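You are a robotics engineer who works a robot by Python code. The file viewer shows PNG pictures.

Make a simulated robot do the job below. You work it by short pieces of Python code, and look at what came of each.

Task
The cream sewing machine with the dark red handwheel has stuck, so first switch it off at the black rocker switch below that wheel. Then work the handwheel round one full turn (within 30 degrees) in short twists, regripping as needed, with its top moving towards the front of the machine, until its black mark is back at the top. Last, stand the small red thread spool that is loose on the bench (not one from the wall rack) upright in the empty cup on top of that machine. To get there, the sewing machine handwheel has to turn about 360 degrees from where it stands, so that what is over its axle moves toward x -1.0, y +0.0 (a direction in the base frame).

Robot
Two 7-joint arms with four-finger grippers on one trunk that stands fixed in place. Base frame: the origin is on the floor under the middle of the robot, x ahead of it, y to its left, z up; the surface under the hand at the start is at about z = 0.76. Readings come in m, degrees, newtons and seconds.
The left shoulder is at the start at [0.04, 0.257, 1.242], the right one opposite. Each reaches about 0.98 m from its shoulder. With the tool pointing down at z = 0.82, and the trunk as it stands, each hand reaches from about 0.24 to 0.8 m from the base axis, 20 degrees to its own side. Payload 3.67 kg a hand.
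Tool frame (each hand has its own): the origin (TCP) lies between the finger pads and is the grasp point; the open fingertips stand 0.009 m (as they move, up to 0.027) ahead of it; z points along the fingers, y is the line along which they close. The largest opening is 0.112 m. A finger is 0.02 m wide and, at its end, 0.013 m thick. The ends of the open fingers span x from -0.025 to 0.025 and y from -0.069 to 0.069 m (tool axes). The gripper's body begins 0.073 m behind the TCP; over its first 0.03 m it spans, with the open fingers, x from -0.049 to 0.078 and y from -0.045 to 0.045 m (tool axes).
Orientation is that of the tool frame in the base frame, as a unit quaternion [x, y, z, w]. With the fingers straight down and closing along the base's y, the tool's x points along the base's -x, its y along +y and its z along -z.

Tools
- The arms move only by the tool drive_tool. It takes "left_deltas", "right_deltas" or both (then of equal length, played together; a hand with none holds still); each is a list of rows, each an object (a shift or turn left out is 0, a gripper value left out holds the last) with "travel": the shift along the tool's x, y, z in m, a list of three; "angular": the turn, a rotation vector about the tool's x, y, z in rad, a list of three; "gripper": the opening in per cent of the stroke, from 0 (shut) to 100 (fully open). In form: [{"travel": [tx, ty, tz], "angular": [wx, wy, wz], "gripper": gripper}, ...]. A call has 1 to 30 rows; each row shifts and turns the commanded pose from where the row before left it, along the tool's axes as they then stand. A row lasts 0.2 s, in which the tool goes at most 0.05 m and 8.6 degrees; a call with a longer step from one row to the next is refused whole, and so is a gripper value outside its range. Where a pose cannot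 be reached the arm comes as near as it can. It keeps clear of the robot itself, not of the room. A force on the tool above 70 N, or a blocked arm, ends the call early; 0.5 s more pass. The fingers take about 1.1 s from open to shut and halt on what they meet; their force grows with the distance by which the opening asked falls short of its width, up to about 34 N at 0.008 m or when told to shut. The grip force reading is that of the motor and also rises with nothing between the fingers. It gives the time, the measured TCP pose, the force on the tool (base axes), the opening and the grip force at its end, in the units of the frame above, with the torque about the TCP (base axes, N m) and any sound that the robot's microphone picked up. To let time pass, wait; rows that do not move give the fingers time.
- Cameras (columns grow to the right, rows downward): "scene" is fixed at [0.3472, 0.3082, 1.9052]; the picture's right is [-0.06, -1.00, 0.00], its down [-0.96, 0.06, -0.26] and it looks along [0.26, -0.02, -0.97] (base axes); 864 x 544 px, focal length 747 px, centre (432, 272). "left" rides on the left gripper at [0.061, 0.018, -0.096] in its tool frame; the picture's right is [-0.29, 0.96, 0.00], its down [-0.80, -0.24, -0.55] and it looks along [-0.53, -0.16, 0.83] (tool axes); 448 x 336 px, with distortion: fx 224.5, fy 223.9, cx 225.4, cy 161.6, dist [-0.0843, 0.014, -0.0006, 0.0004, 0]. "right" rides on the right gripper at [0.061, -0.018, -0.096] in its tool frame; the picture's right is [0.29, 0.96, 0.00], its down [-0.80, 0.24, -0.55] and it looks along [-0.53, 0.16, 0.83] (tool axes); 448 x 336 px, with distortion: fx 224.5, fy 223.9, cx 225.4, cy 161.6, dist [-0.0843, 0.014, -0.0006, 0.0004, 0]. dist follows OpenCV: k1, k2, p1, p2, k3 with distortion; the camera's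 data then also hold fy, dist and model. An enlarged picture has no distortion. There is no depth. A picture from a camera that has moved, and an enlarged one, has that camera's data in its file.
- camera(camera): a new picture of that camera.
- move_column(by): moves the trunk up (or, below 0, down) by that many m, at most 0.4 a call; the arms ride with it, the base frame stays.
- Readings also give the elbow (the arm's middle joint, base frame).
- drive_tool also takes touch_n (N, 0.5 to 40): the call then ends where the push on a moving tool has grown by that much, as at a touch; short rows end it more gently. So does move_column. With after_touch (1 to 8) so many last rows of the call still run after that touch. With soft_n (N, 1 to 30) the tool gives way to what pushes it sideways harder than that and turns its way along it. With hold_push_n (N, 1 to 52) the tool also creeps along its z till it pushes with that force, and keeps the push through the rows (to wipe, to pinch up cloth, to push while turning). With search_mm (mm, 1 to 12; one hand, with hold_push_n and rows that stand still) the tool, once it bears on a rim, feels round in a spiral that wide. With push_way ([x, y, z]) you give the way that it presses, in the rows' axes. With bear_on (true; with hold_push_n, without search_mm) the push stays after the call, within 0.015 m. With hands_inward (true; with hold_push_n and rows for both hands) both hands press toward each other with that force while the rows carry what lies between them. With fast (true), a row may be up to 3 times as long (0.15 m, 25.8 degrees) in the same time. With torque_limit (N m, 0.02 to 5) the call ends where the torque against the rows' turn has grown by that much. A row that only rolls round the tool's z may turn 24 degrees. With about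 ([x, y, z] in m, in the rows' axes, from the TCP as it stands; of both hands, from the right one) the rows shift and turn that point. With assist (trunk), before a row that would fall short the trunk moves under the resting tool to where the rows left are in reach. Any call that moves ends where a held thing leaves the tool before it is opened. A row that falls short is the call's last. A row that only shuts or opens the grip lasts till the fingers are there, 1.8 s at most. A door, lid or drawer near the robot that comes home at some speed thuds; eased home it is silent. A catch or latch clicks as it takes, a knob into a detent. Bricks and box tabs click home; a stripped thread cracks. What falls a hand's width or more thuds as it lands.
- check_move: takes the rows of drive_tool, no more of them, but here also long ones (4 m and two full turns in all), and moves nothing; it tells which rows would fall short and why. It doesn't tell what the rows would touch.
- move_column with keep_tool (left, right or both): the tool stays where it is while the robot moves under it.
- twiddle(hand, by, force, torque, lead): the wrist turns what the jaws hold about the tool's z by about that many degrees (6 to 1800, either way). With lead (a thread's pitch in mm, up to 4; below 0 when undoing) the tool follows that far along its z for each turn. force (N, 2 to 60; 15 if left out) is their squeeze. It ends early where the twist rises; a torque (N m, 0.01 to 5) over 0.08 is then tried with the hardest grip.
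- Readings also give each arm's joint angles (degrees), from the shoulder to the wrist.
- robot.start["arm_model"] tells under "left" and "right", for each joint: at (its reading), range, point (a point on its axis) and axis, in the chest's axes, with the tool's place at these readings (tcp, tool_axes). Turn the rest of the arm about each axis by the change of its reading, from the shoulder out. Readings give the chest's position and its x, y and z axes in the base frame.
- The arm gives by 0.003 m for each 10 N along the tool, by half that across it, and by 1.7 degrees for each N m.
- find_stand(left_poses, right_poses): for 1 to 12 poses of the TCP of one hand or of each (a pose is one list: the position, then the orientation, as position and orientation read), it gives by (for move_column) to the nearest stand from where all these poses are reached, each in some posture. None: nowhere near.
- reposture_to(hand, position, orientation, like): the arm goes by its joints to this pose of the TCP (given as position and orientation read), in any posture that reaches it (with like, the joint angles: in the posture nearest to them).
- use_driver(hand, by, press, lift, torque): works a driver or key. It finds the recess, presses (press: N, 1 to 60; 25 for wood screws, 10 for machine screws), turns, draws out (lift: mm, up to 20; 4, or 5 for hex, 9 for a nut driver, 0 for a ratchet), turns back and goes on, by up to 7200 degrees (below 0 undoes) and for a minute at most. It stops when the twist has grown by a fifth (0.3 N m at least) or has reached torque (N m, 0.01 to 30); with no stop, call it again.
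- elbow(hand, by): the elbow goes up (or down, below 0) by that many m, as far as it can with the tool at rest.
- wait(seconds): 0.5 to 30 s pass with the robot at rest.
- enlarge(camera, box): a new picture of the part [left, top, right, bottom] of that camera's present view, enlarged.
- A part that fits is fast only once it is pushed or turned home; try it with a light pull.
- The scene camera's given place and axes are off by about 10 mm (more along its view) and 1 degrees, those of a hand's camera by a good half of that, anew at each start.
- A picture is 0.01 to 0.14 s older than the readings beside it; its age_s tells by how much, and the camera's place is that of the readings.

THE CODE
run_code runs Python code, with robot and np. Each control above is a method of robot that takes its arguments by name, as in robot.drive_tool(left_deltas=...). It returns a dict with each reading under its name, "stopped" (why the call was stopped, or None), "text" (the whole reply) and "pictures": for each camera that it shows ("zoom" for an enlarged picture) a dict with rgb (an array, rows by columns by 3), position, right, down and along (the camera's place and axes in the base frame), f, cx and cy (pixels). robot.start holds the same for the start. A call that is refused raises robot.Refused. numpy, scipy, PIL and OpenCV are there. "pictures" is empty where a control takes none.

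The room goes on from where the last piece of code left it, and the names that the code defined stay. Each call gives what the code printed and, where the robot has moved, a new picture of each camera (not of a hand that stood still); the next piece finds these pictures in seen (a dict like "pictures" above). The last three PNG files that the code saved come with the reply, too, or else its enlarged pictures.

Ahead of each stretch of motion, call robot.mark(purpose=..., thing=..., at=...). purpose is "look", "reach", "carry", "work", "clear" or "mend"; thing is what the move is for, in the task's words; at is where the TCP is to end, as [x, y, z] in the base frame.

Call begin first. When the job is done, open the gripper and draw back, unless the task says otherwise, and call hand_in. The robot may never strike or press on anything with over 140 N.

Request:
begin()

```text
The code runs in /workdir/runs/start0.
t: 0.0
left_position: [0.499, 0.4467, 1.3503]
left_orientation: [0.0, 1.0, -0.001, -0.001]
left_force: [0.3, 0.1, -0.5]
left_moment: [0.04, 0.0, 0.01]
left_grip_width: 0.1119
left_grasp_force: 0.0
left_joint angles: [-12.0, 128.3, 29.8, 86.5, 127.5, -103.6, 15.4]
left_elbow: [0.116, 0.5217, 1.4591]
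right_position: [0.4291, -0.0228, 1.3801]
right_orientation: [0.001, 1.0, -0.001, -0.001]
right_force: [0.7, -0.4, -0.3]
right_moment: [0.01, 0.0, 0.04]
right_grip_width: 0.112
right_grasp_force: 0.0
right_joint angles: [120.6, 23.3, -74.1, 90.3, -58.9, 115.1, -101.8]
right_elbow: [0.3268, -0.3682, 1.4222]
trunk travel left (down, up): [-0.363, 0.151]
chest position: [0.0048, 0.0024, 1.2408]
chest axes: [[1.0, 0.0004, -0.004], [-0.0004, 1.0, -0.0015], [0.004, 0.0015, 1.0]]
at 0 s; pictures: scene, right, left
```

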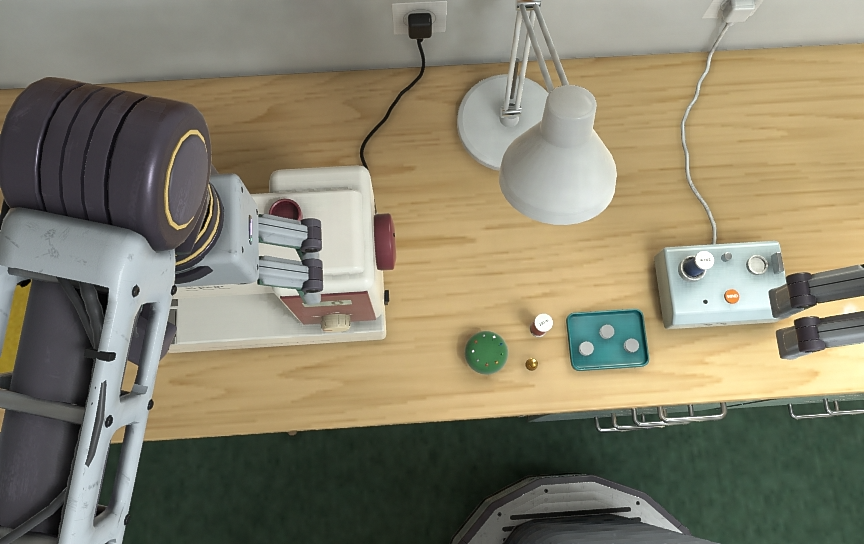

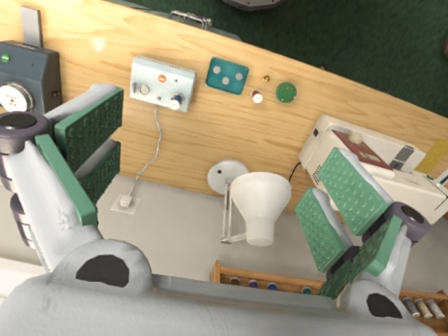

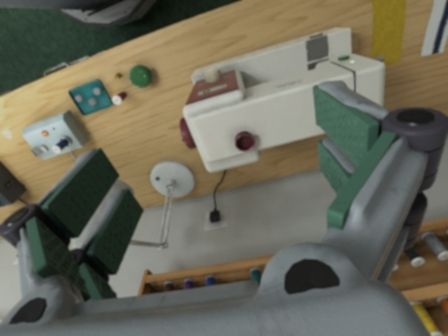

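```python
import numpy as np, json
from PIL import Image
print(robot.start.keys())
for k,v in robot.start['pictures'].items():
    print(k,{a:b for a,b in v.items() if a!='rgb'})
print(json.dumps(robot.start['arm_model'],default=str))
z=robot.enlarge(camera='scene',box=[250,150,430,350])
z1=robot.enlarge(camera='scene',box=[450,290,610,390])
z2=robot.enlarge(camera='right',box=[280,100,400,200])
print(z['text'])
```

```text
dict_keys(['stopped', 'text', 't', 'left_position', 'left_orientation', 'left_force', 'left_moment', 'left_grip_width', 'left_grasp_force', 'left_joint angles', 'left_elbow', 'right_position', 'right_orientation', 'right_force', 'right_moment', 'right_grip_width', 'right_grasp_force', 'right_joint angles', 'right_elbow', 'trunk travel left (down, up)', 'chest position', 'chest axes', 'pictures', 'arm_model'])
scene {'position': array([0.3472, 0.3082, 1.9052]), 'right': array([-0.0645, -0.9979,  0.    ]), 'down': array([-0.9635,  0.0622, -0.2605]), 'along': array([ 0.26  , -0.0168, -0.9655]), 'f': 747.3, 'cx': 432.0, 'cy': 272.0, 'age_s': 0.064}
right {'position': array([ 0.3685, -0.0417,  1.4776]), 'right': array([-0.289 ,  0.9574, -0.0012]), 'down': array([0.797 , 0.2413, 0.5536]), 'along': array([ 0.5303,  0.159 , -0.8328]), 'f': 224.5, 'cx': 225.4, 'cy': 161.6, 'fy': 223.9, 'dist': array([-0.0843,  0.014 , -0.0006,  0.0004,  0.    ]), 'model': 'radial', 'age_s': 0.033}
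left {'position': array([0.4359, 0.4657, 1.4473]), 'right': array([2.881e-01, 9.576e-01, 2.000e-04]), 'down': array([ 0.7977, -0.2401,  0.553 ]), 'along': array([ 0.5296, -0.1591, -0.8331]), 'f': 224.5, 'cx': 225.4, 'cy': 161.6, 'fy': 223.9, 'dist': array([-0.0843,  0.014 , -0.0006,  0.0004,  0.    ]), 'model': 'radial', 'age_s': 0.019}
{"left": {"at": [-12.04, 128.29, 29.79, 86.46, 127.5, -103.55, 15.43], "range": [[-66.0, 170.0], [-23.0, 147.0], [-147.0, 147.0], [2.0, 144.0], [-164.0, 164.0], [-115.0, 115.0], [-172.0, 172.0]], "point": [[0.035, 0.1792, 0.0013], [0.035, 0.2547, 0.0014], [0.0484, 0.3373, 0.0655], [0.1096, 0.5202, 0.2216], [0.2315, 0.513, 0.2716], [0.4856, 0.4426, 0.337], [0.486, 0.4427, 0.282]], "axis": [[0.0, -1.0, -0.0015], [0.9788, 0.0003, -0.2047], [-0.1268, -0.784, -0.6077], [0.3469, 0.5389, -0.7677], [-0.9353, 0.2592, -0.2407], [-0.2661, -0.9639, -0.0039], [-0.0074, -0.0021, 1.0]], "slides": [false, false, false, false, false, false, false], "tcp": [0.4872, 0.4431, 0.1155], "tool_axes": [[-1.0, 0.0001, -0.0074], [0.0, 1.0, 0.0021], [0.0074, 0.0021, -1.0]]}, "right": {"at": [120.57, 23.25, -74.14, 90.31, -58.91, 115.14, -101.81], "range": [[-66.0, 170.0], [-23.0, 147.0], [-147.0, 147.0], [2.0, 144.0], [-164.0, 164.0], [-115.0, 115.0], [-172.0, 172.0]], "point": [[0.035, -0.183, 0.0008], [0.035, -0.2584, 0.0007], [0.1182, -0.3001, 0.0502], [0.3184, -0.3689, 0.1798], [0.3672, -0.2683, 0.2497], [0.4166, -0.0278, 0.366], [0.417, -0.0277, 0.311]], "axis": [[0.0, -1.0, -0.0015], [0.5121, 0.0013, -0.8589], [0.7892, -0.3955, 0.4699], [-0.5853, -0.2523, 0.7706], [0.1819, 0.8853, 0.428], [-0.9789, 0.2042, -0.0065], [0.0071, 0.0021, -1.0]], "slides": [false, false, false, false, false, false, false], "tcp": [0.4182, -0.0273, 0.1445], "tool_axes": [[-1.0, -0.0004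, -0.0071], [-0.0004, 1.0, 0.0021], [0.0071, 0.0021, -1.0]]}}
2.72 times; it has an f, cx and cy of its own
at 0 s; pictures: 002_zoom.png, 003_zoom.png, 004_zoom.png
```

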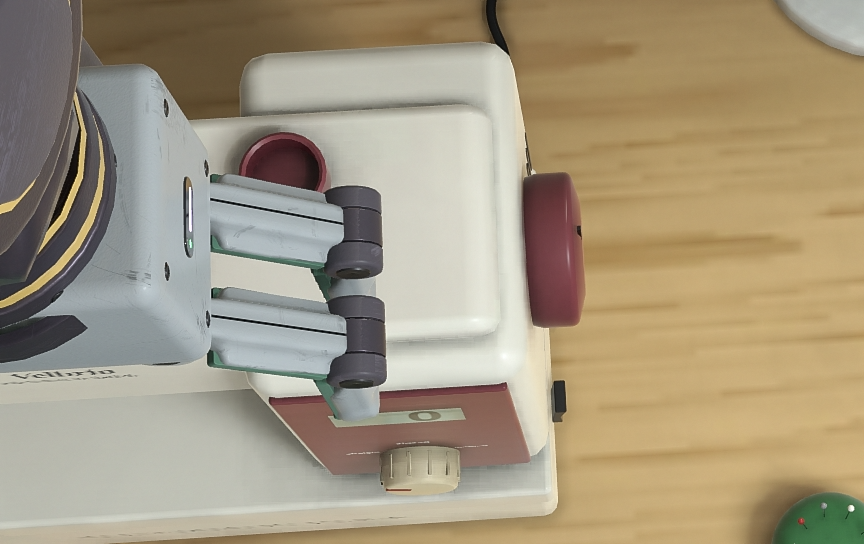

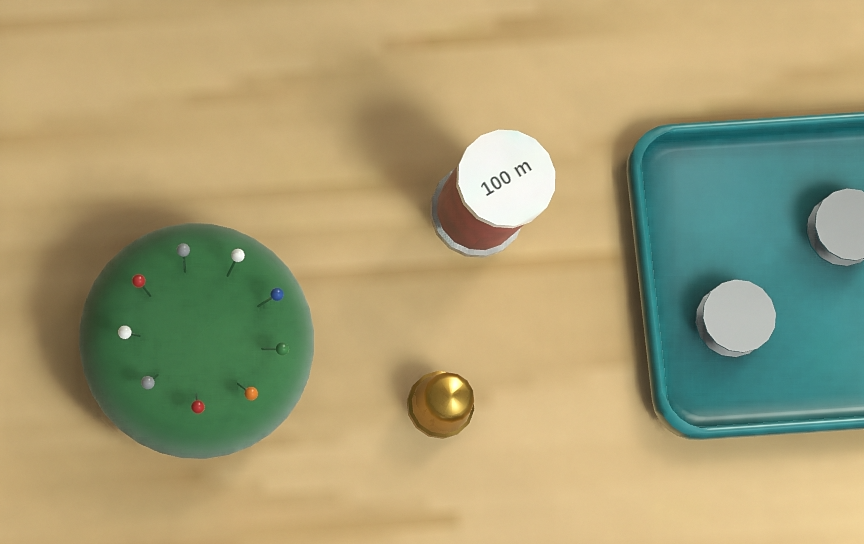

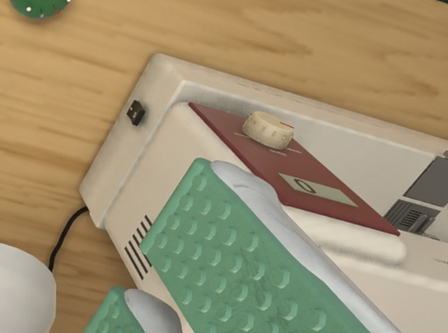

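```python
import cv2
from scipy.spatial.transform import Rotation as Rot
def ray(p,u,v):
    if 'dist' in p and p.get('dist') is not None:
        K=np.array([[p['f'],0,p['cx']],[0,p.get('fy',p['f']),p['cy']],[0,0,1]])
        x,y=cv2.undistortPoints(np.array([[[u,v]]],float),K,np.array(p['dist']))[0,0]
    else:
        x=(u-p['cx'])/p['f']; y=(v-p['cy'])/p.get('fy',p['f'])
    d=np.array(p['right'])*x+np.array(p['down'])*y+np.array(p['along'])
    return np.array(p['position']),d/np.linalg.norm(d)
def onplane(p,u,v,val,ax=2):
    o,d=ray(p,u,v); return o+d*(val-o[ax])/d[ax]
def tri(*obs):
    A=np.zeros((3,3));b=np.zeros(3);rs=[]
    for p,u,v in obs:
        o,d=ray(p,u,v);M=np.eye(3)-np.outer(d,d);A+=M;b+=M@o;rs.append((o,M))
    X=np.linalg.solve(A,b)
    return X,[round(float(np.linalg.norm(M@(X-o))),4) for o,M in rs]
def proj(p,X):
    d=np.array(X)-p['position']; c=np.array([d@p['right'],d@p['down'],d@p['along']])
    if p.get('dist') is not None:
        K=np.array([[p['f'],0,p['cx']],[0,p.get('fy',p['f']),p['cy']],[0,0,1]])
        return cv2.projectPoints(c[None],np.zeros(3),np.zeros(3),K,np.array(p['dist']))[0][0,0]
    return np.array([p['cx']+p['f']*c[0]/c[2],p['cy']+p.get('fy',p['f'])*c[1]/c[2]])
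def zoom(cam,box):
    return robot.enlarge(camera=cam,box=box)['pictures']['zoom']
def save(p,name,s=1):
    im=Image.fromarray(p['rgb'] if isinstance(p,dict) else p)
    if s!=1: im=im.resize((int(im.width*s),int(im.height*s)),Image.LANCZOS)
    im.save(name)
np.set_printoptions(precision=4,suppress=True)
S0=robot.start['pictures']
zS=z['pictures']['zoom'];zSp=z1['pictures']['zoom'];zR=z2['pictures']['zoom']
a=zoom('right',[300,115,340,145]); b=zoom('left',[170,60,290,180]); c=zoom('scene',[350,255,420,345])
save(a,'a.png',2);save(b,'b.png',2);save(c,'c.png')
for p in (a,b,c): print({k:v for k,v in p.items() if k!='rgb'},p['rgb'].shape)
```

```text
{'position': array([ 0.3685, -0.0417,  1.4776]), 'right': array([-0.289 ,  0.9574, -0.0012]), 'down': array([0.797 , 0.2413, 0.5536]), 'along': array([ 0.5303,  0.159 , -0.8328]), 'f': 2384.4, 'cx': -800.4, 'cy': 509.4, 'age_s': 0.033} (333, 448, 3)
{'position': array([0.4359, 0.4657, 1.4473]), 'right': array([0.2881, 0.9576, 0.0002]), 'down': array([ 0.7977, -0.2401,  0.553 ]), 'along': array([ 0.5296, -0.1591, -0.8331]), 'f': 607.9, 'cx': 211.0, 'cy': 282.3, 'age_s': 0.019} (333, 448, 3)
{'position': array([0.3472, 0.3082, 1.9052]), 'right': array([-0.0645, -0.9979,  0.    ]), 'down': array([-0.9635,  0.0622, -0.2605]), 'along': array([ 0.26  , -0.0168, -0.9655]), 'f': 4517.1, 'cx': 716.1, 'cy': 102.8, 'age_s': 0.064} (544, 864, 3)
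at 0 s; pictures: a.png, b.png, c.png
```

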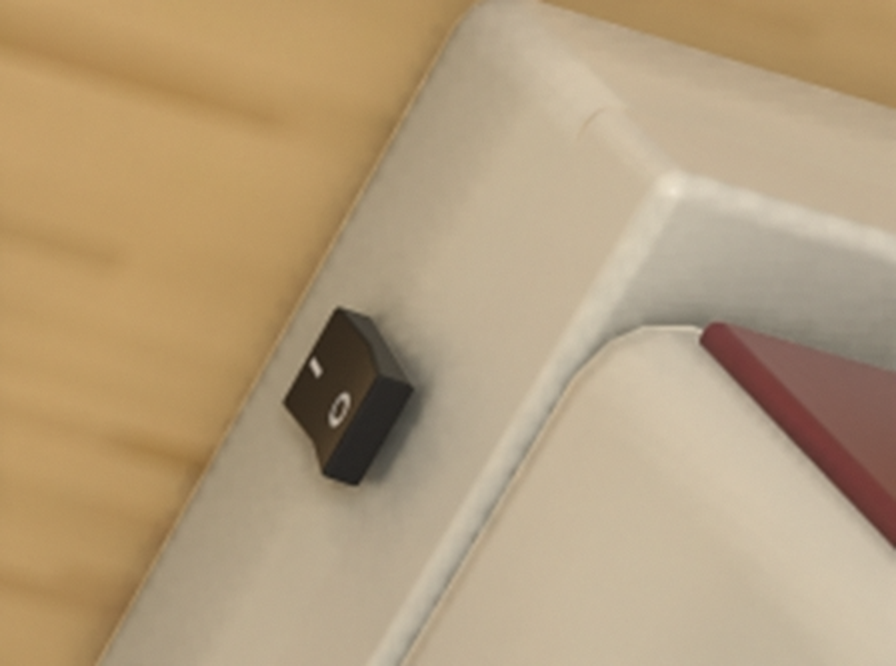

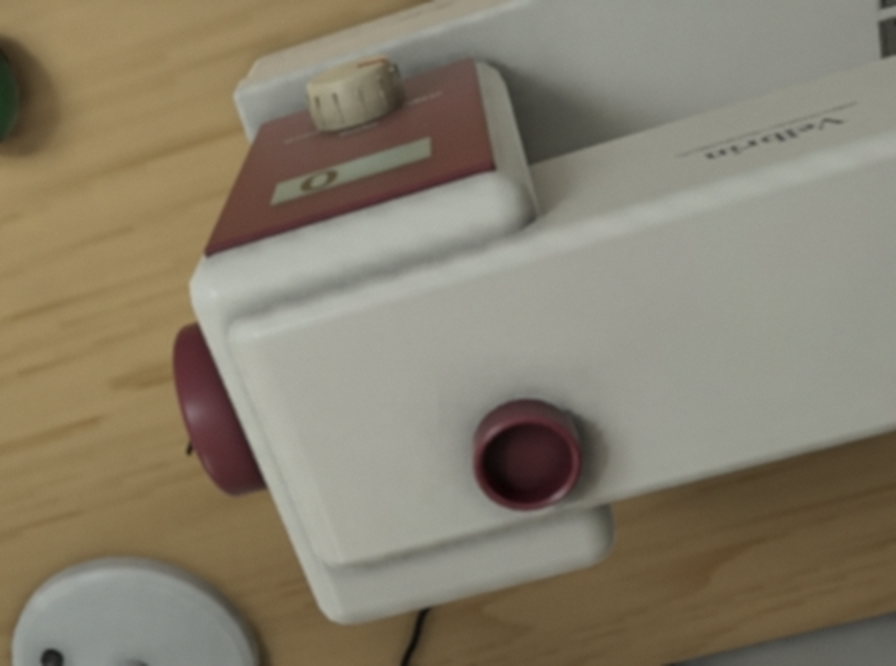

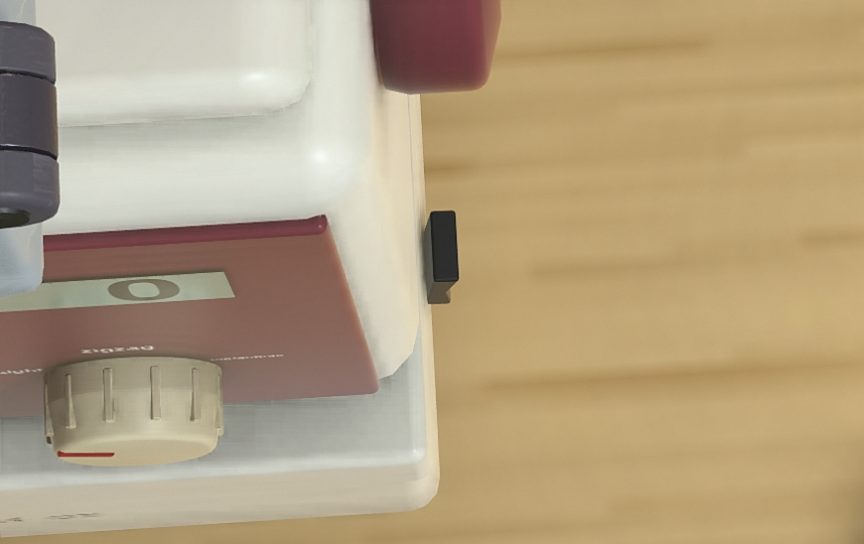

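```python
print('sw front-outer',tri((a,189,188),(c,458,280)))
print('sw front-inner',tri((a,207,194),(c,433,281)))
print('sw back-inner',tri((a,178.5,242.5),(c,431,211)))
print('sw back-outer',tri((a,161.5,237),(c,455,210)))
print('panel bottom right',tri((a,358,162),(c,378,392),(b,130,61)))
print('panel top right',tri((c,325,216),(b,103,127)))
print('cup',tri((zS,284,170),(b,264,231)))
print('mark',tri((zS,580,231),(b,94.5,225)))
d=zoom('right',[235,65,305,115]); e=zoom('left',[95,55,165,115]); f=zoom('scene',[355,195,425,285])
save(d,'a.png',2);save(e,'b.png',2);save(f,'c.png')
```

```text
sw front-outer (array([0.6032, 0.3578, 0.7847]), [0.0034, 0.0034])
sw front-inner (array([0.6032, 0.3641, 0.7852]), [0.0034, 0.0034])
sw back-inner (array([0.6213, 0.3638, 0.7858]), [0.0035, 0.0035])
sw back-outer (array([0.6212, 0.3577, 0.7855]), [0.0035, 0.0035])
panel bottom right (array([0.5556, 0.3615, 0.8605]), [0.0049, 0.0146, 0.0105])
panel top right (array([0.5435, 0.3673, 1.0887]), [0.0063, 0.0063])
cup (array([0.6345, 0.4493, 1.1054]), [0.0096, 0.0096])
mark (array([0.611 , 0.3325, 1.0753]), [0.0071, 0.0071])
at 0 s; pictures: a.png, b.png, c.png
```

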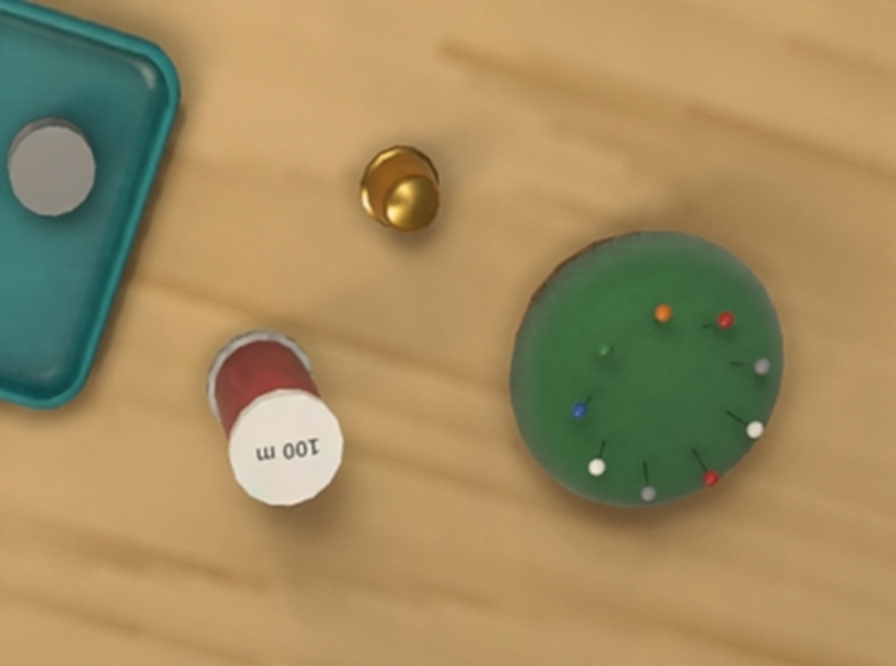

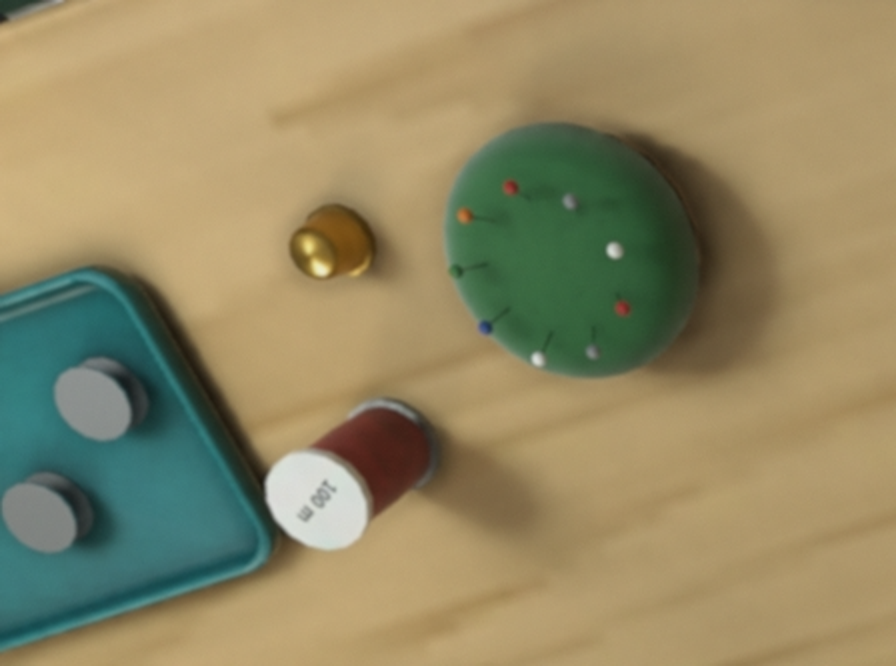

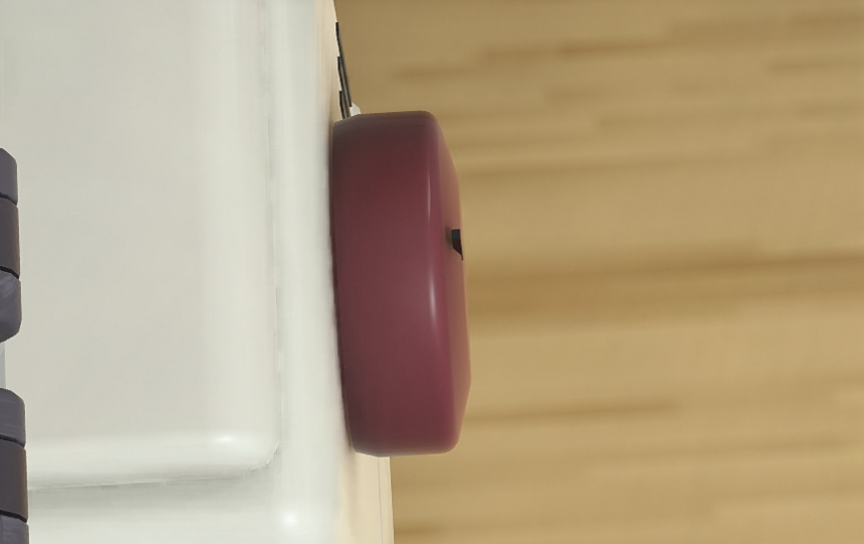

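```python
g=zoom('right',[190,150,320,255]); h=zoom('scene',[440,0,680,240]); i_=zoom('left',[0,130,220,300])
save(g,'a.png',2);save(h,'b.png');save(i_,'c.png',2)
```

```text
at 0 s; pictures: a.png, b.png, c.png
```

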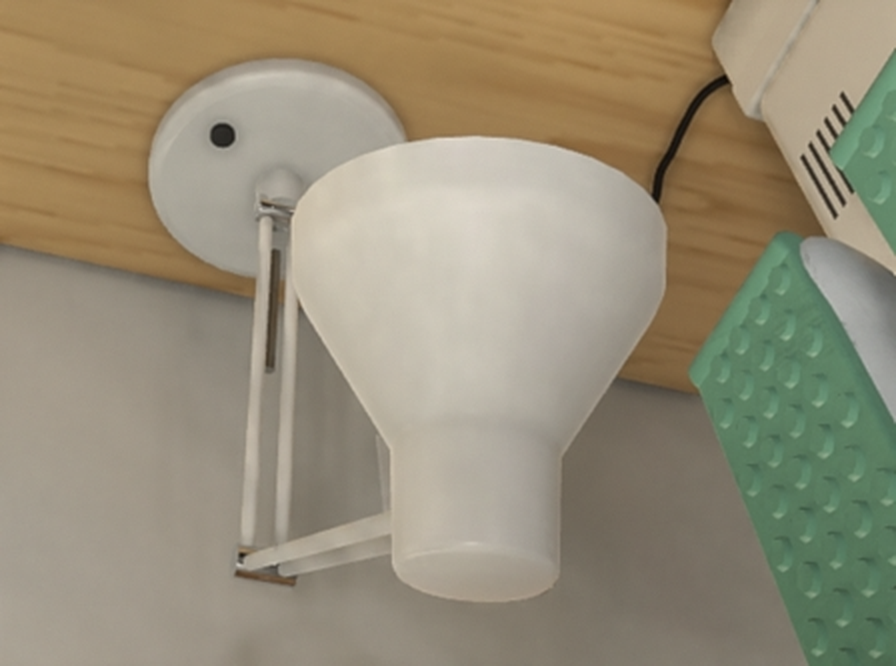

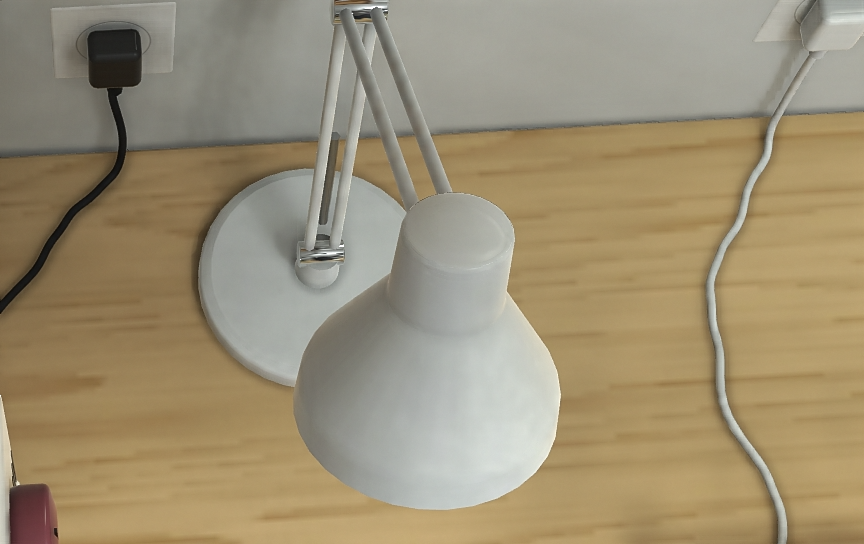

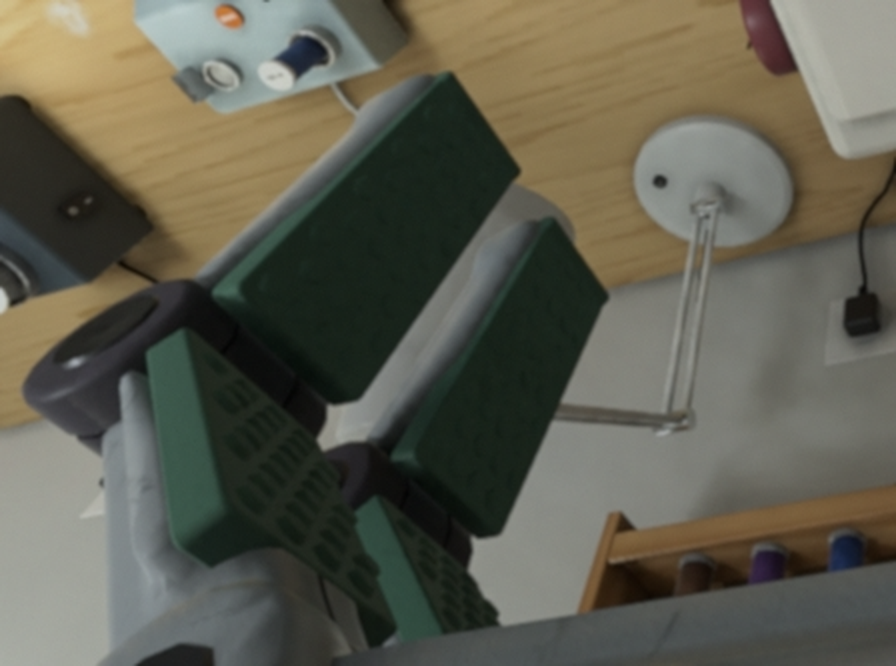

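```python
from scipy.optimize import least_squares
H=lambda u,v:(u/2,v/2)
pts={
'or':[('S',zSp,251,393),('R',d,*H(663,313)),('L',e,*H(465,215))],
'rA':[('S',zSp,198,406),('R',d,*H(725,320)),('L',e,*H(511,188))],
'wA':[('S',zSp,125,332),('R',d,*H(755,429)),('L',e,*H(614,250))],
'gB':[('S',zSp,183,250),('R',d,*H(648,493)),('L',e,*H(593,352))],
'bl':[('S',zSp,277,294),('R',d,*H(580,411)),('L',e,*H(485,327))],
'spooltop':[('S',zSp,506,178),('R',d,*H(286,447)),('L',e,*H(318,498))],
'bob':[('S',zSp,738,315),('R',d,*H(52,171)),('L',e,*H(95,402))],
'swFO':[('R',a,189,188),('S',c,458,280)],
'swFI':[('R',a,207,194),('S',c,433,281)],
'swBI':[('R',a,178.5,242.5),('S',c,431,211)],
'swBO':[('R',a,161.5,237),('S',c,455,210)],
'panBR':[('R',a,358,162),('S',c,378,392),('L',b,130,61)],
'panTR':[('S',c,326,221),('L',b,103.5,125)],
'dispTR':[('S',c,225,271),('L',b,*H(272,205)),('R',zR,296,195)],
'dispBR':[('S',c,234,298),('L',b,*H(279,184)),('R',zR,280,174)],
'cup':[('S',zS,284,170),('L',b,264,231)],
'mark':[('S',f,457,233),('L',b,94.5,225)],
'lampelbow':[('S',h,360,12),('R',g,*H(267,568)),('L',i_,*H(676,423))],
'lampfoot':[('S',h,321,254),('R',g,*H(279,210)),('L',i_,*H(706,206))],
'lamptop':[('S',h,459,230),('R',g,*H(476,568))],
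}
def corr(p,q):
    # q: 3 translation (cam axes) + 3 rotation (cam axes)
    M=np.array([p['right'],p['down'],p['along']]).T
    U,_,Vt=np.linalg.svd(M);M=U@Vt
    M2=M@Rot.from_rotvec(q[3:]).as_matrix()
    r=dict(p);r['position']=p['position']+M@q[:3];r['right'],r['down'],r['along']=M2.T
    return r
def BA(pts,extra=None):
    names=list(pts)
    X0=[tri(*[(p,u,v) for _,p,u,v in pts[n]])[0] for n in names]
    idx={'S':0,'R':1,'L':2}
    sig=np.array([[.007,.007,.012]+[np.radians(.7)]*3,[.004]*3+[np.radians(.45)]*3,[.004]*3+[np.radians(.45)]*3])
    def res(x):
        Q=x[:18].reshape(3,6);X=x[18:].reshape(-1,3);r=list((Q/sig).ravel())
        for n,P in zip(names,X):
            for k,p,u,v in pts[n]:
                s=max(1.0,p['f']*(0.0005 if k=='S' else 0.0012))*(3 if n.startswith('lamp') else 1)
                r+=list((proj(corr(p,Q[idx[k]]),P)-[u,v])/s)
        if extra: r+=list(extra(dict(zip(names,X)),dict(zip('SRL',Q))))
        return np.array(r)
    o=least_squares(res,np.r_[np.zeros(18),np.ravel(X0)],loss='soft_l1',x_scale=0.01)
    C=np.linalg.inv(o.jac.T@o.jac);sd=np.sqrt(np.diag(C))
    Q=dict(zip('SRL',o.x[:18].reshape(3,6)));X=dict(zip(names,o.x[18:].reshape(-1,3)))
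    print('cost',o.cost,'maxres',np.abs(o.fun).max())
    for k in Q: print(k,Q[k][:3],np.degrees(Q[k][3:]))
    for n,s in zip(names,sd[18:].reshape(-1,3)): print(n,X[n],s)
    return Q,X
Q,X=BA(pts)
S=lambda p:corr(p,Q['S']);R_=lambda p:corr(p,Q['R']);L_=lambda p:corr(p,Q['L'])
print('spool base',tri((S(zSp),477,211),(R_(d),*H(262,384)),(L_(e),*H(390,445))))
print('shade rim centre',tri((S(h),427,402),(R_(g),*H(480,228))))
print('shade front rim',tri((S(h),440,509),(R_(g),*H(560,146))))
```

```text
cost 7.645585590230469 maxres 3.0007693980989814
S [-0.0012 -0.0021  0.0023] [-0.5647  1.0463 -0.3064]
R [ 0.0005 -0.0018 -0.0009] [-0.1541 -0.045   0.0205]
L [0.     0.0012 0.0005] [-0.0321  0.4636 -0.0093]
or [0.4885 0.185  0.8142] [0.0052 0.005  0.0132]
rA [0.486  0.1996 0.814 ] [0.0051 0.005  0.0132]
wA [0.5072 0.2178 0.8144] [0.0053 0.0051 0.0132]
gB [0.5288 0.2002 0.8144] [0.0055 0.005  0.0133]
bl [0.515  0.1758 0.8148] [0.0054 0.005  0.0133]
spooltop [0.5422 0.1109 0.8195] [0.0057 0.005  0.0135]
bob [0.5065 0.0421 0.7789] [0.0057 0.0054 0.0152]
swFO [0.5875 0.3367 0.8221] [0.006  0.0058 0.0133]
swFI [0.5875 0.3428 0.8223] [0.006  0.0058 0.0133]
swBI [0.6048 0.3424 0.8231] [0.0062 0.0059 0.0134]
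swBO [0.6047 0.3366 0.8229] [0.0061 0.0058 0.0133]
panBR [0.5533 0.356  0.8605] [0.0054 0.0057 0.0122]
panTR [0.5535 0.3565 1.0368] [0.0046 0.0047 0.0084]
dispTR [0.5506 0.3786 1.0138] [0.0047 0.005  0.0087]
dispBR [0.5503 0.3789 0.9875] [0.0048 0.0051 0.0093]
cup [0.6444 0.4453 1.0759] [0.0056 0.0054 0.0082]
mark [0.6232 0.3212 1.0387] [0.0053 0.0047 0.0085]
lampelbow [0.9243 0.1299 1.0456] [0.0096 0.0053 0.0096]
lampfoot [0.8873 0.1271 0.8126] [0.0113 0.0061 0.0161]
lamptop [0.7023 0.129  1.2042] [0.0057 0.0042 0.0062]
spool base (array([0.5425, 0.1109, 0.7686]), [0.0002, 0.0001, 0.0003])
shade rim centre (array([0.6611, 0.1284, 1.0898]), [0.0037, 0.0037])
shade front rim (array([0.5993, 0.1312, 1.1129]), [0.0, 0.0])
at 0 s; pictures: none, as the robot has not moved
```

```python
fr1=zoom('right',[60,80,190,180]); fr2=zoom('right',[260,135,380,225])
fl1=zoom('left',[60,135,180,225]); fl2=zoom('left',[260,75,390,175])
def toolpose(r,hand): return np.array(r[hand+'_position']),Rot.from_quat(r[hand+'_orientation'])
def overlay(p,Ps,s=2,col=(255,0,0)):
    im=cv2.resize(p['rgb'],None,fx=s,fy=s,interpolation=cv2.INTER_CUBIC)
    for P in Ps:
        u,v=proj(p,P)
        if abs(u)<1e4 and abs(v)<1e4: cv2.circle(im,(int(round(u*s)),int(round(v*s))),2,col,-1)
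    return im
tips=[[x,y,0.009] for x in(-.025,-.005,.005,.025) for y in(-.056,.056)]
pR,RR=toolpose(robot.start,'right');pL,RL=toolpose(robot.start,'left')
save(overlay(fr1,pR+RR.apply(tips)),'a.png');save(overlay(fr2,pR+RR.apply(tips)),'b.png')
```

```text
at 0 s; pictures: a.png, b.png
```

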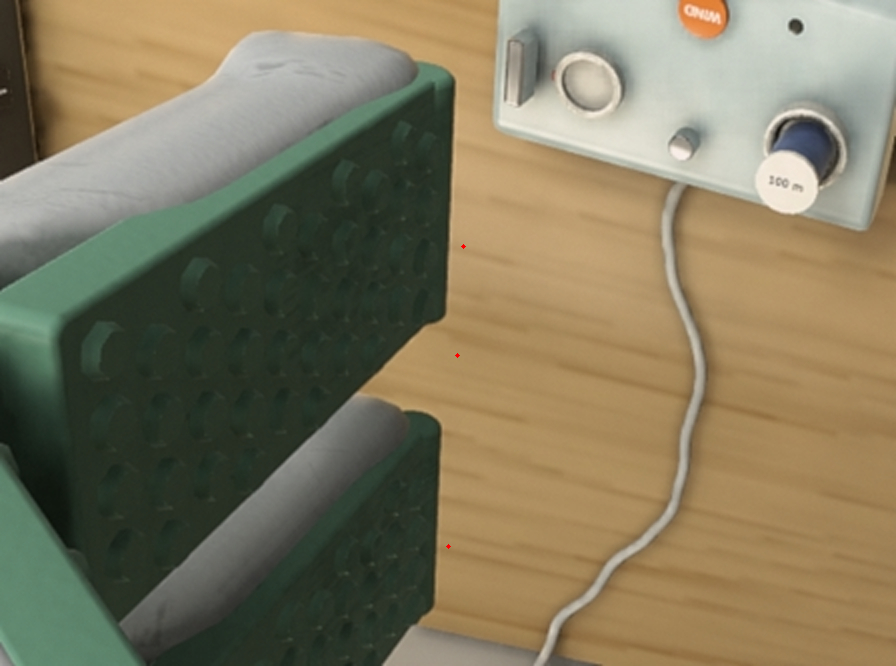

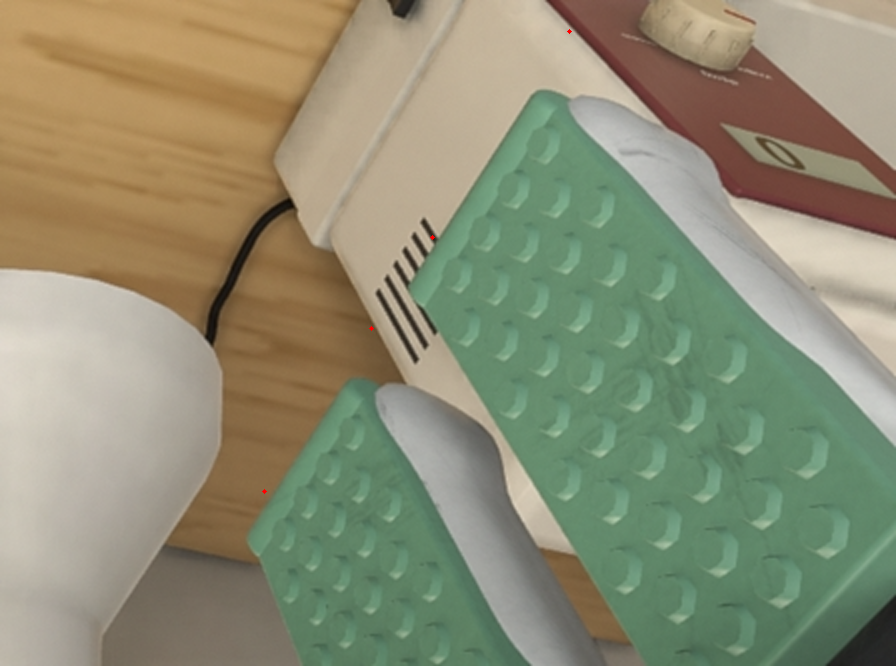

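```python
save(overlay(fl1,pL+RL.apply(tips)),'a.png');save(overlay(fl2,pL+RL.apply(tips)),'b.png')
m=zoom('scene',[150,150,420,370]);save(m,'c.png')
```

```text
at 0 s; pictures: a.png, b.png, c.png
```

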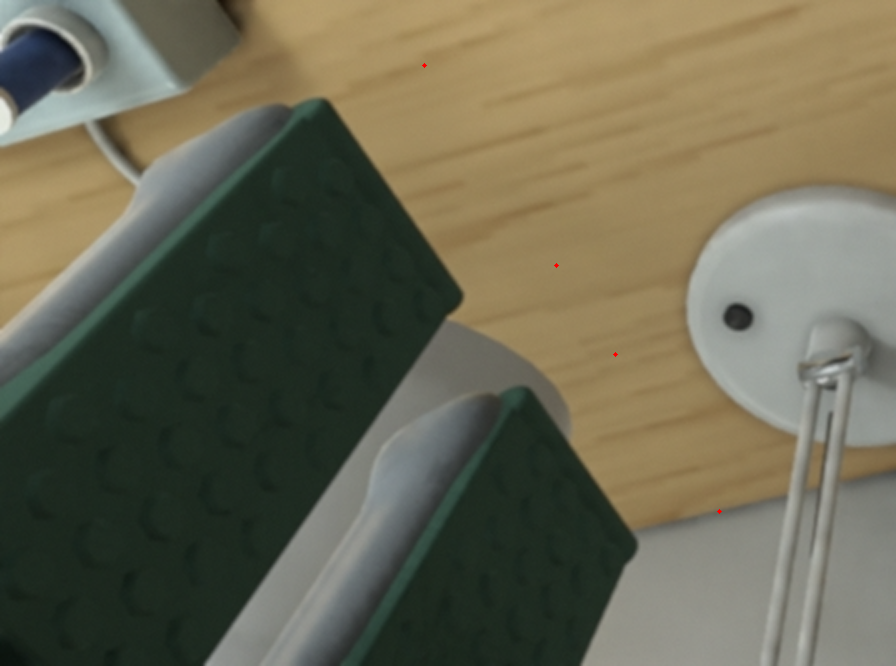

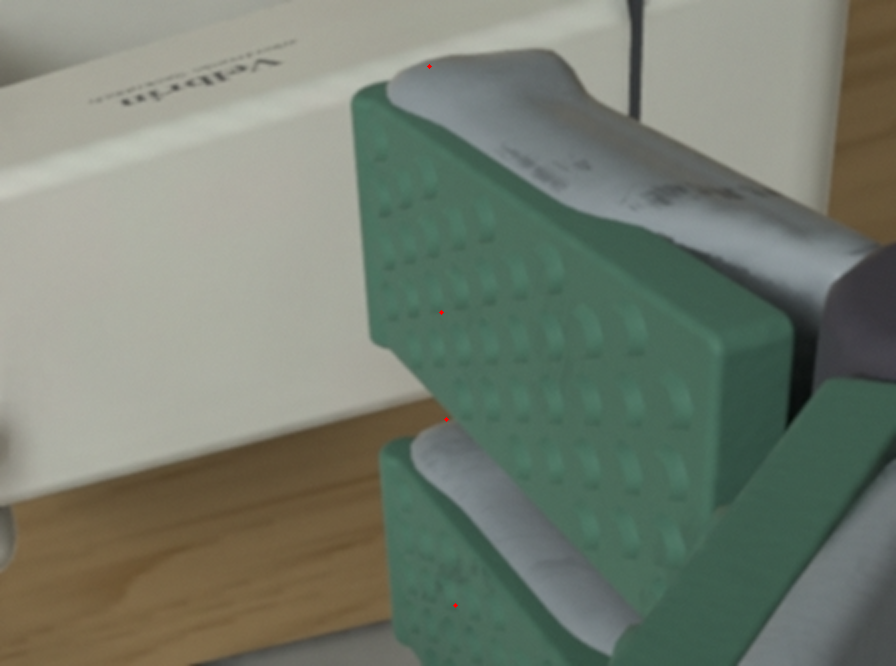

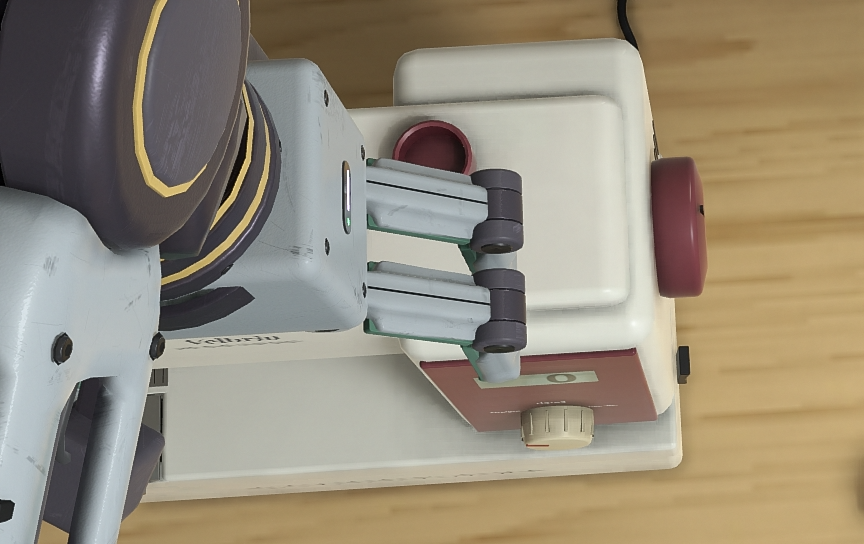

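```python
def intool(p,hand,Rt):
    r=dict(p);r['position']=np.array([0.0612,0.0184 if hand=='left' else -0.0184,-0.0963])
    for k in('right','down','along'): r[k]=Rt.inv().apply(p[k])
    return r
xs=[.025,.005,-.005,-.025]
fobs=[]
for k,p,y,uv in [('R',intool(fr1,'right',RR),-.056,[(456,70),(446,319),(440,418),(433,610)]),
                 ('R',intool(fr2,'right',RR),.056,[(538,88),(409,290),(350,378),(246,540)]),
                 ('L',intool(fl1,'left',RL),-.056,[(326,96),(465,298),(528,385),(639,546)]),
                 ('L',intool(fl2,'left',RL),.056,[(352,92),(370,342),(380,446),(395,642)])]:
    for x,(u,v) in zip(xs,uv): fobs.append((k,p,np.array([x,y,.009]),u/2,v/2))
pts['spoolbase']=[('S',zSp,477,211),('R',d,*H(262,384)),('L',e,*H(390,445))]
def extra(X,Q):
    r=[]
    for k,p,P,u,v in fobs: r+=list((proj(corr(p,Q[k]),P)-[u,v])/4)
    r.append((X['spoolbase'][2]-0.762)/0.004)
    return r
Q,X=BA(pts,extra)
print(np.array(extra(X,Q)))
# yaw from edges
for nm,p,A_,B_,zz in [('base front bottom',S(m),(150,502),(670,469),.76),('top back edge',S(m),(365,108),(600,95),1.055),('top front edge',S(zS),(385,340),(480,335),1.05),('L top back',L_(b),H(340,566),H(890,430),1.055)]:
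    P1=onplane(p,*A_,zz);P2=onplane(p,*B_,zz);print(nm,P1,P2,np.degrees(np.arctan((P1[0]-P2[0])/-(P1[1]-P2[1]))))
for nm,uv in [('inner back',(333,120)),('inner front',(352,452)),('outer back',(438,112)),('outer front',(460,452))]:
    print(nm,onplane(S(f),*uv,1.005))
print('shade rim centre',tri((S(h),427,402),(R_(g),*H(480,228))))
print('shade front rim',tri((S(h),440,509),(R_(g),*H(560,146))))
```

```text
cost 12.330281419870083 maxres 4.185323027145756
S [-0.0037 -0.0002 -0.0017] [-0.7201  0.9827 -0.2231]
R [ 0.0004 -0.004  -0.0015] [0.0958 0.138  0.2135]
L [ 0.0056 -0.0038  0.0004] [ 0.0849  0.2682 -0.0043]
or [0.4841 0.1882 0.8076] [0.0028 0.0026 0.0036]
rA [0.4815 0.203  0.8075] [0.0028 0.0026 0.0036]
wA [0.5029 0.2213 0.8079] [0.0028 0.0026 0.0036]
gB [0.5247 0.2035 0.8078] [0.0028 0.0027 0.0037]
bl [0.5108 0.1789 0.8082] [0.0028 0.0026 0.0036]
spooltop [0.5381 0.1133 0.8127] [0.0029 0.0027 0.0037]
bob [0.5019 0.0441 0.7721] [0.0031 0.0029 0.0043]
swFO [0.584  0.3411 0.8156] [0.0029 0.0027 0.0043]
swFI [0.5841 0.3472 0.8159] [0.0029 0.0027 0.0044]
swBI [0.6015 0.3469 0.8166] [0.003  0.0027 0.0044]
swBO [0.6014 0.3409 0.8164] [0.003  0.0027 0.0044]
panBR [0.5497 0.3605 0.8546] [0.0027 0.0024 0.0038]
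panTR [0.5509 0.3609 1.03  ] [0.0021 0.0018 0.0039]
dispTR [0.5476 0.3832 1.0081] [0.002  0.0018 0.003 ]
dispBR [0.5473 0.3836 0.9822] [0.0021 0.0019 0.003 ]
cup [0.6433 0.4506 1.0687] [0.0028 0.0017 0.0047]
mark [0.6214 0.3251 1.0316] [0.0023 0.002  0.0037]
lampelbow [0.925  0.1315 1.0384] [0.0048 0.0032 0.0055]
lampfoot [0.8864 0.1292 0.8042] [0.0062 0.004  0.0092]
lamptop [0.7012 0.1306 1.1997] [0.0028 0.0023 0.0034]
spoolbase [0.5382 0.1135 0.7617] [0.0031 0.0029 0.0037]
[ 0.104  -0.2154 -0.0169 -0.8541  0.1399 -0.0371 -0.025  -0.9112  0.3081
  0.7624 -0.2086  0.5608 -0.1853  0.6262 -0.2993  0.1148 -0.3427  0.0314
  0.1355 -0.002   0.1236  0.2291  0.239  -0.1354  0.0715  0.0623  0.1673
 -0.2027 -0.07    0.1737 -0.1732 -0.9227 -0.0871]
base front bottom [0.5358 0.6803 0.76  ] [0.5363 0.3581 0.76  ] 0.10358251379403784
top back edge [0.6741 0.4857 1.055 ] [0.6742 0.3714 1.055 ] 0.026261710226100243
top front edge [0.5697 0.4115 1.05  ] [0.5694 0.3704 1.05  ] -0.3564594264354978
L top back [0.6739 0.3694 1.055 ] [0.6752 0.5772 1.055 ] -0.373066119068541
inner back [0.6562 0.3502 1.005 ]
inner front [0.584  0.3496 1.005 ]
outer back [0.6567 0.3281 1.005 ]
outer front [0.5827 0.3274 1.005 ]
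shade rim centre (array([0.6593, 0.1302, 1.0846]), [0.0034, 0.0034])
shade front rim (array([0.5971, 0.1331, 1.1082]), [0.0004, 0.0004])
at 0 s; pictures: none, as the robot has not moved
```

```python
from scipy.spatial.transform import Slerp
def frame(zax,xax):
    zax=np.array(zax,float);zax/=np.linalg.norm(zax);xax=np.array(xax,float);xax-=zax*(xax@zax);xax/=np.linalg.norm(xax)
    return Rot.from_matrix(np.array([xax,np.cross(zax,xax),zax]).T)
sd_=lambda a:np.sin(np.radians(a));cd_=lambda a:np.cos(np.radians(a))
Rsw=lambda t:frame([0,cd_(t),-sd_(t)],[-1,0,0])
Rwh=lambda ph:frame([0,1,0],[-sd_(ph),0,cd_(ph)])
def pose(p,R): return [float(x) for x in list(p)+list(R.as_quat())]
for t in (35,45):
    print(t,robot.find_stand(right_poses=[pose([0.608,0.322,0.82],Rsw(t))])['text'])
print(robot.find_stand(right_poses=[pose([0.62,0.325,1.0],Rwh(p)) for p in (0,45,90,135,180)])['text'])
AM=robot.start['arm_model']
def fk(hand,q,chest):
    m=AM[hand];T=np.eye(4);P=[]
    for j in range(7):
        p=np.array(m['point'][j]);ax=np.array(m['axis'][j]);ax/=np.linalg.norm(ax)
        P.append(T[:3,:3]@p+T[:3,3])
        Rj=Rot.from_rotvec(ax*np.radians(q[j]-m['at'][j])).as_matrix();A=np.eye(4);A[:3,:3]=Rj;A[:3,3]=p-Rj@p;T=T@A
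    return T[:3,:3]@m['tcp']+T[:3,3]+chest,Rot.from_matrix(T[:3,:3]@np.array(m['tool_axes']).T),np.array(P)+chest
def ik(hand,p,R,q0,chest,w=2e-4):
    rg=np.array(AM[hand]['range'])
    q0=np.clip(q0,rg[:,0]+.01,rg[:,1]-.01)
    def r(q):
        a,b,_=fk(hand,q,chest);return np.r_[(a-p)*10,(b*R.inv()).as_rotvec(),w*(q-q0)]
    o=least_squares(r,q0,bounds=(rg[:,0],rg[:,1]));return o.x,np.linalg.norm(o.fun[:6])
ch=np.array(robot.start['chest position'])
for dz in (0,-.1,-.15,-.2):
    q=np.array(robot.start['right_joint angles']);c_=ch+[0.006,0.002,dz-.005]
    W=[(pR+[0,0,dz],RR),(np.array([.5,.17,1.0]),Rsw(50)),(np.array([0.608,0.322,0.82]),Rsw(40)),(np.array([.62,.29,1.0]),Rwh(90)),(np.array([.62,.325,1.0]),Rwh(90))]
    print('dz',dz)
    for (p0,R0),(p1,R1) in zip(W,W[1:]):
        sl=Slerp([0,1],Rot.concatenate([R0,R1]))
        for s in np.linspace(.1,1,10): q,er=ik('right',p0+(p1-p0)*s,sl(s),q,c_)
        P=fk('right',q,c_)[2];print(q.round(0),round(er,4),'elbow',P[3],'wrist',P[5])
```

```text
35 by: -0.3
45 by: -0.2
by: -0.2
dz 0
[  79.   22.  -88.   99.  -89.   51. -107.] 0.0 elbow [ 0.3789 -0.3544  1.1767] wrist [0.5    0.0276 1.1697]
[  60.  -19.  -78.   27.  -75.   45. -159.] 0.0003 elbow [ 0.3288 -0.1086  1.0837] wrist [0.6079 0.1523 0.9624]
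[  38.  -17.  -27.   55.  -90.   58. -172.] 0.0188 elbow [ 0.2756 -0.1397  0.9942] wrist [0.6181 0.0684 1.0032]
[  41.  -20.  -29.   49.  -90.   55. -172.] 0.0485 elbow [ 0.2822 -0.1206  1.0108] wrist [0.6147 0.1032 1.0083]
dz -0.1
[  87.   22.  -82.  100.  -83.   58. -104.] 0.0 elbow [ 0.3843 -0.3533  1.1224] wrist [0.5    0.0276 1.1697]
[  68.  -10.  -81.   47.  -78.   46. -140.] 0.0001 elbow [ 0.3638 -0.1613  1.0144] wrist [0.608  0.1523 0.9624]
[  55.   -2.  -55.   64.  -60.   42. -164.] 0.0 elbow [ 0.3433 -0.2173  0.9501] wrist [0.62   0.0685 1.    ]
[  56.   -7.  -55.   57.  -60.   42. -166.] 0.0 elbow [ 0.344  -0.1845  0.9608] wrist [0.62   0.1035 1.    ]
dz -0.15
[  90.   21.  -80.   98.  -79.   61. -104.] 0.0 elbow [ 0.3856 -0.3493  1.0956] wrist [0.5    0.0276 1.1697]
[  72.   -8.  -81.   52.  -78.   48. -135.] 0.0001 elbow [ 0.3747 -0.1727  0.9873] wrist [0.608  0.1523 0.9624]
[  59.   -1.  -55.   66.  -61.   41. -158.] 0.0 elbow [ 0.3563 -0.223   0.9214] wrist [0.62   0.0685 1.    ]
[  60.   -6.  -55.   60.  -61.   40. -159.] 0.0 elbow [ 0.3565 -0.1907  0.9314] wrist [0.62   0.1035 1.    ]
dz -0.2
[  94.   20.  -77.   96.  -76.   65. -103.] 0.0 elbow [ 0.3858 -0.3432  1.069 ] wrist [0.5    0.0276 1.1697]
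[  76.   -7.  -80.   55.  -78.   50. -131.] 0.0 elbow [ 0.3826 -0.1792  0.9619] wrist [0.608  0.1523 0.9624]
[  63.   -0.  -55.   68.  -62.   40. -152.] 0.0 elbow [ 0.3685 -0.2259  0.8962] wrist [0.62   0.0685 1.    ]
[  65.   -5.  -55.   62.  -62.   40. -153.] 0.0 elbow [ 0.3681 -0.1938  0.9058] wrist [0.62   0.1035 1.    ]
at 0 s; pictures: scene
```

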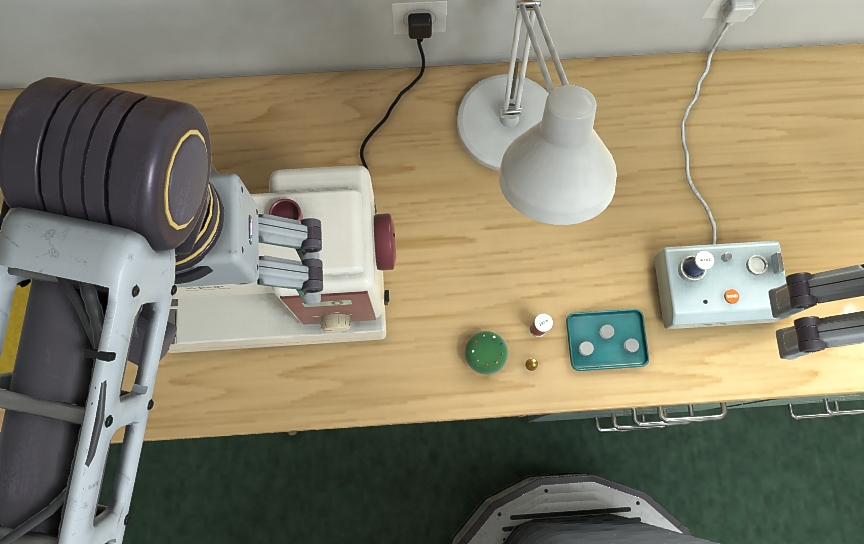

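```python
ob=[(S(h),u,v) for u,v in [(295,420),(305,449),(330,477),(375,500),(440,509),(500,495),(540,466),(557,432)]]+[(R_(g),u/2,v/2) for u,v in [(297,205),(322,178),(370,153),(420,140),(480,136),(540,142),(600,162),(640,188),(662,212)]]
def rr(x):
    c0=x[:3];n=np.array([x[3],x[4],1]);n/=np.linalg.norm(n);r=[]
    for p,u,v in ob:
        o,dd=ray(p,u,v);P=o+dd*((c0-o)@n)/(dd@n);r.append(np.linalg.norm(P-c0)-x[5])
    t=X['lamptop']-c0;r+=list(0.3*(t-n*(t@n)))
    return r
o=least_squares(rr,[.66,.13,1.08,.3,0,.066]);print(o.x,np.round(o.fun,4))
LC=o.x[:3];LN=np.array([o.x[3],o.x[4],1]);LN/=np.linalg.norm(LN);LR=o.x[5]
e1=np.cross([0,1,0],LN);e1/=np.linalg.norm(e1);e2=np.cross(LN,e1)
rim=np.array([LC+LR*(np.cos(t)*e1+np.sin(t)*e2) for t in np.linspace(0,2*np.pi,48,endpoint=False)])
print(rim[::6])
sc=S(S0['scene'])
w6=pL+np.array([0,0,.2215]);ax6=np.array(AM['left']['axis'][5])
for s in(-.06,-.05,-.04,0,.04,.05,.06): print(s,proj(sc,w6+ax6*s),proj(sc,w6+ax6*s+0.035*np.cross(ax6,[0,0,1])))
k_=zoom('scene',[0,60,330,420]);save(k_,'a.png')
# winder, other things
print('winder spool top',tri((sc,704,259),(R_(fr1),*H(787,182))))
print('bench front',onplane(sc,300,431,.76),onplane(sc,700,402,.76))
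```

```text
[0.6604 0.1307 1.087  0.3664 0.0159 0.0685] [-0.0007  0.0009  0.0015  0.0008  0.0001 -0.0002  0.0002  0.0003 -0.0002
 -0.0003 -0.0001  0.0004  0.0002  0.     -0.0011 -0.0015 -0.0003 -0.0001
 -0.0006  0.0001]
[[0.7248 0.1307 1.0634]
 [0.7057 0.1791 1.0696]
 [0.6601 0.1992 1.086 ]
 [0.6147 0.1791 1.103 ]
 [0.5961 0.1307 1.1106]
 [0.6152 0.0822 1.1043]
 [0.6608 0.0621 1.0879]
 [0.7062 0.0822 1.071 ]]
-0.06 [ -2.5938 131.1328] [-28.4171 198.3418]
-0.05 [ 17.4211 135.2141] [ -7.9312 202.581 ]
-0.04 [ 37.4694 139.3022] [ 12.5898 206.8275]
0 [117.9981 155.7231] [ 95.0257 223.8864]
0.04 [199.0678 172.2544] [178.0291 241.0627]
0.05 [219.4204 176.4046] [198.8693 245.3753]
0.06 [239.8072 180.5617] [219.7455 249.6953]
winder spool top (array([ 0.6056, -0.1166,  0.8732]), [0.0006, 0.0006])
bench front [0.406  0.4861 0.76  ] [ 0.4102 -0.1224  0.76  ]
at 0 s; pictures: a.png
```

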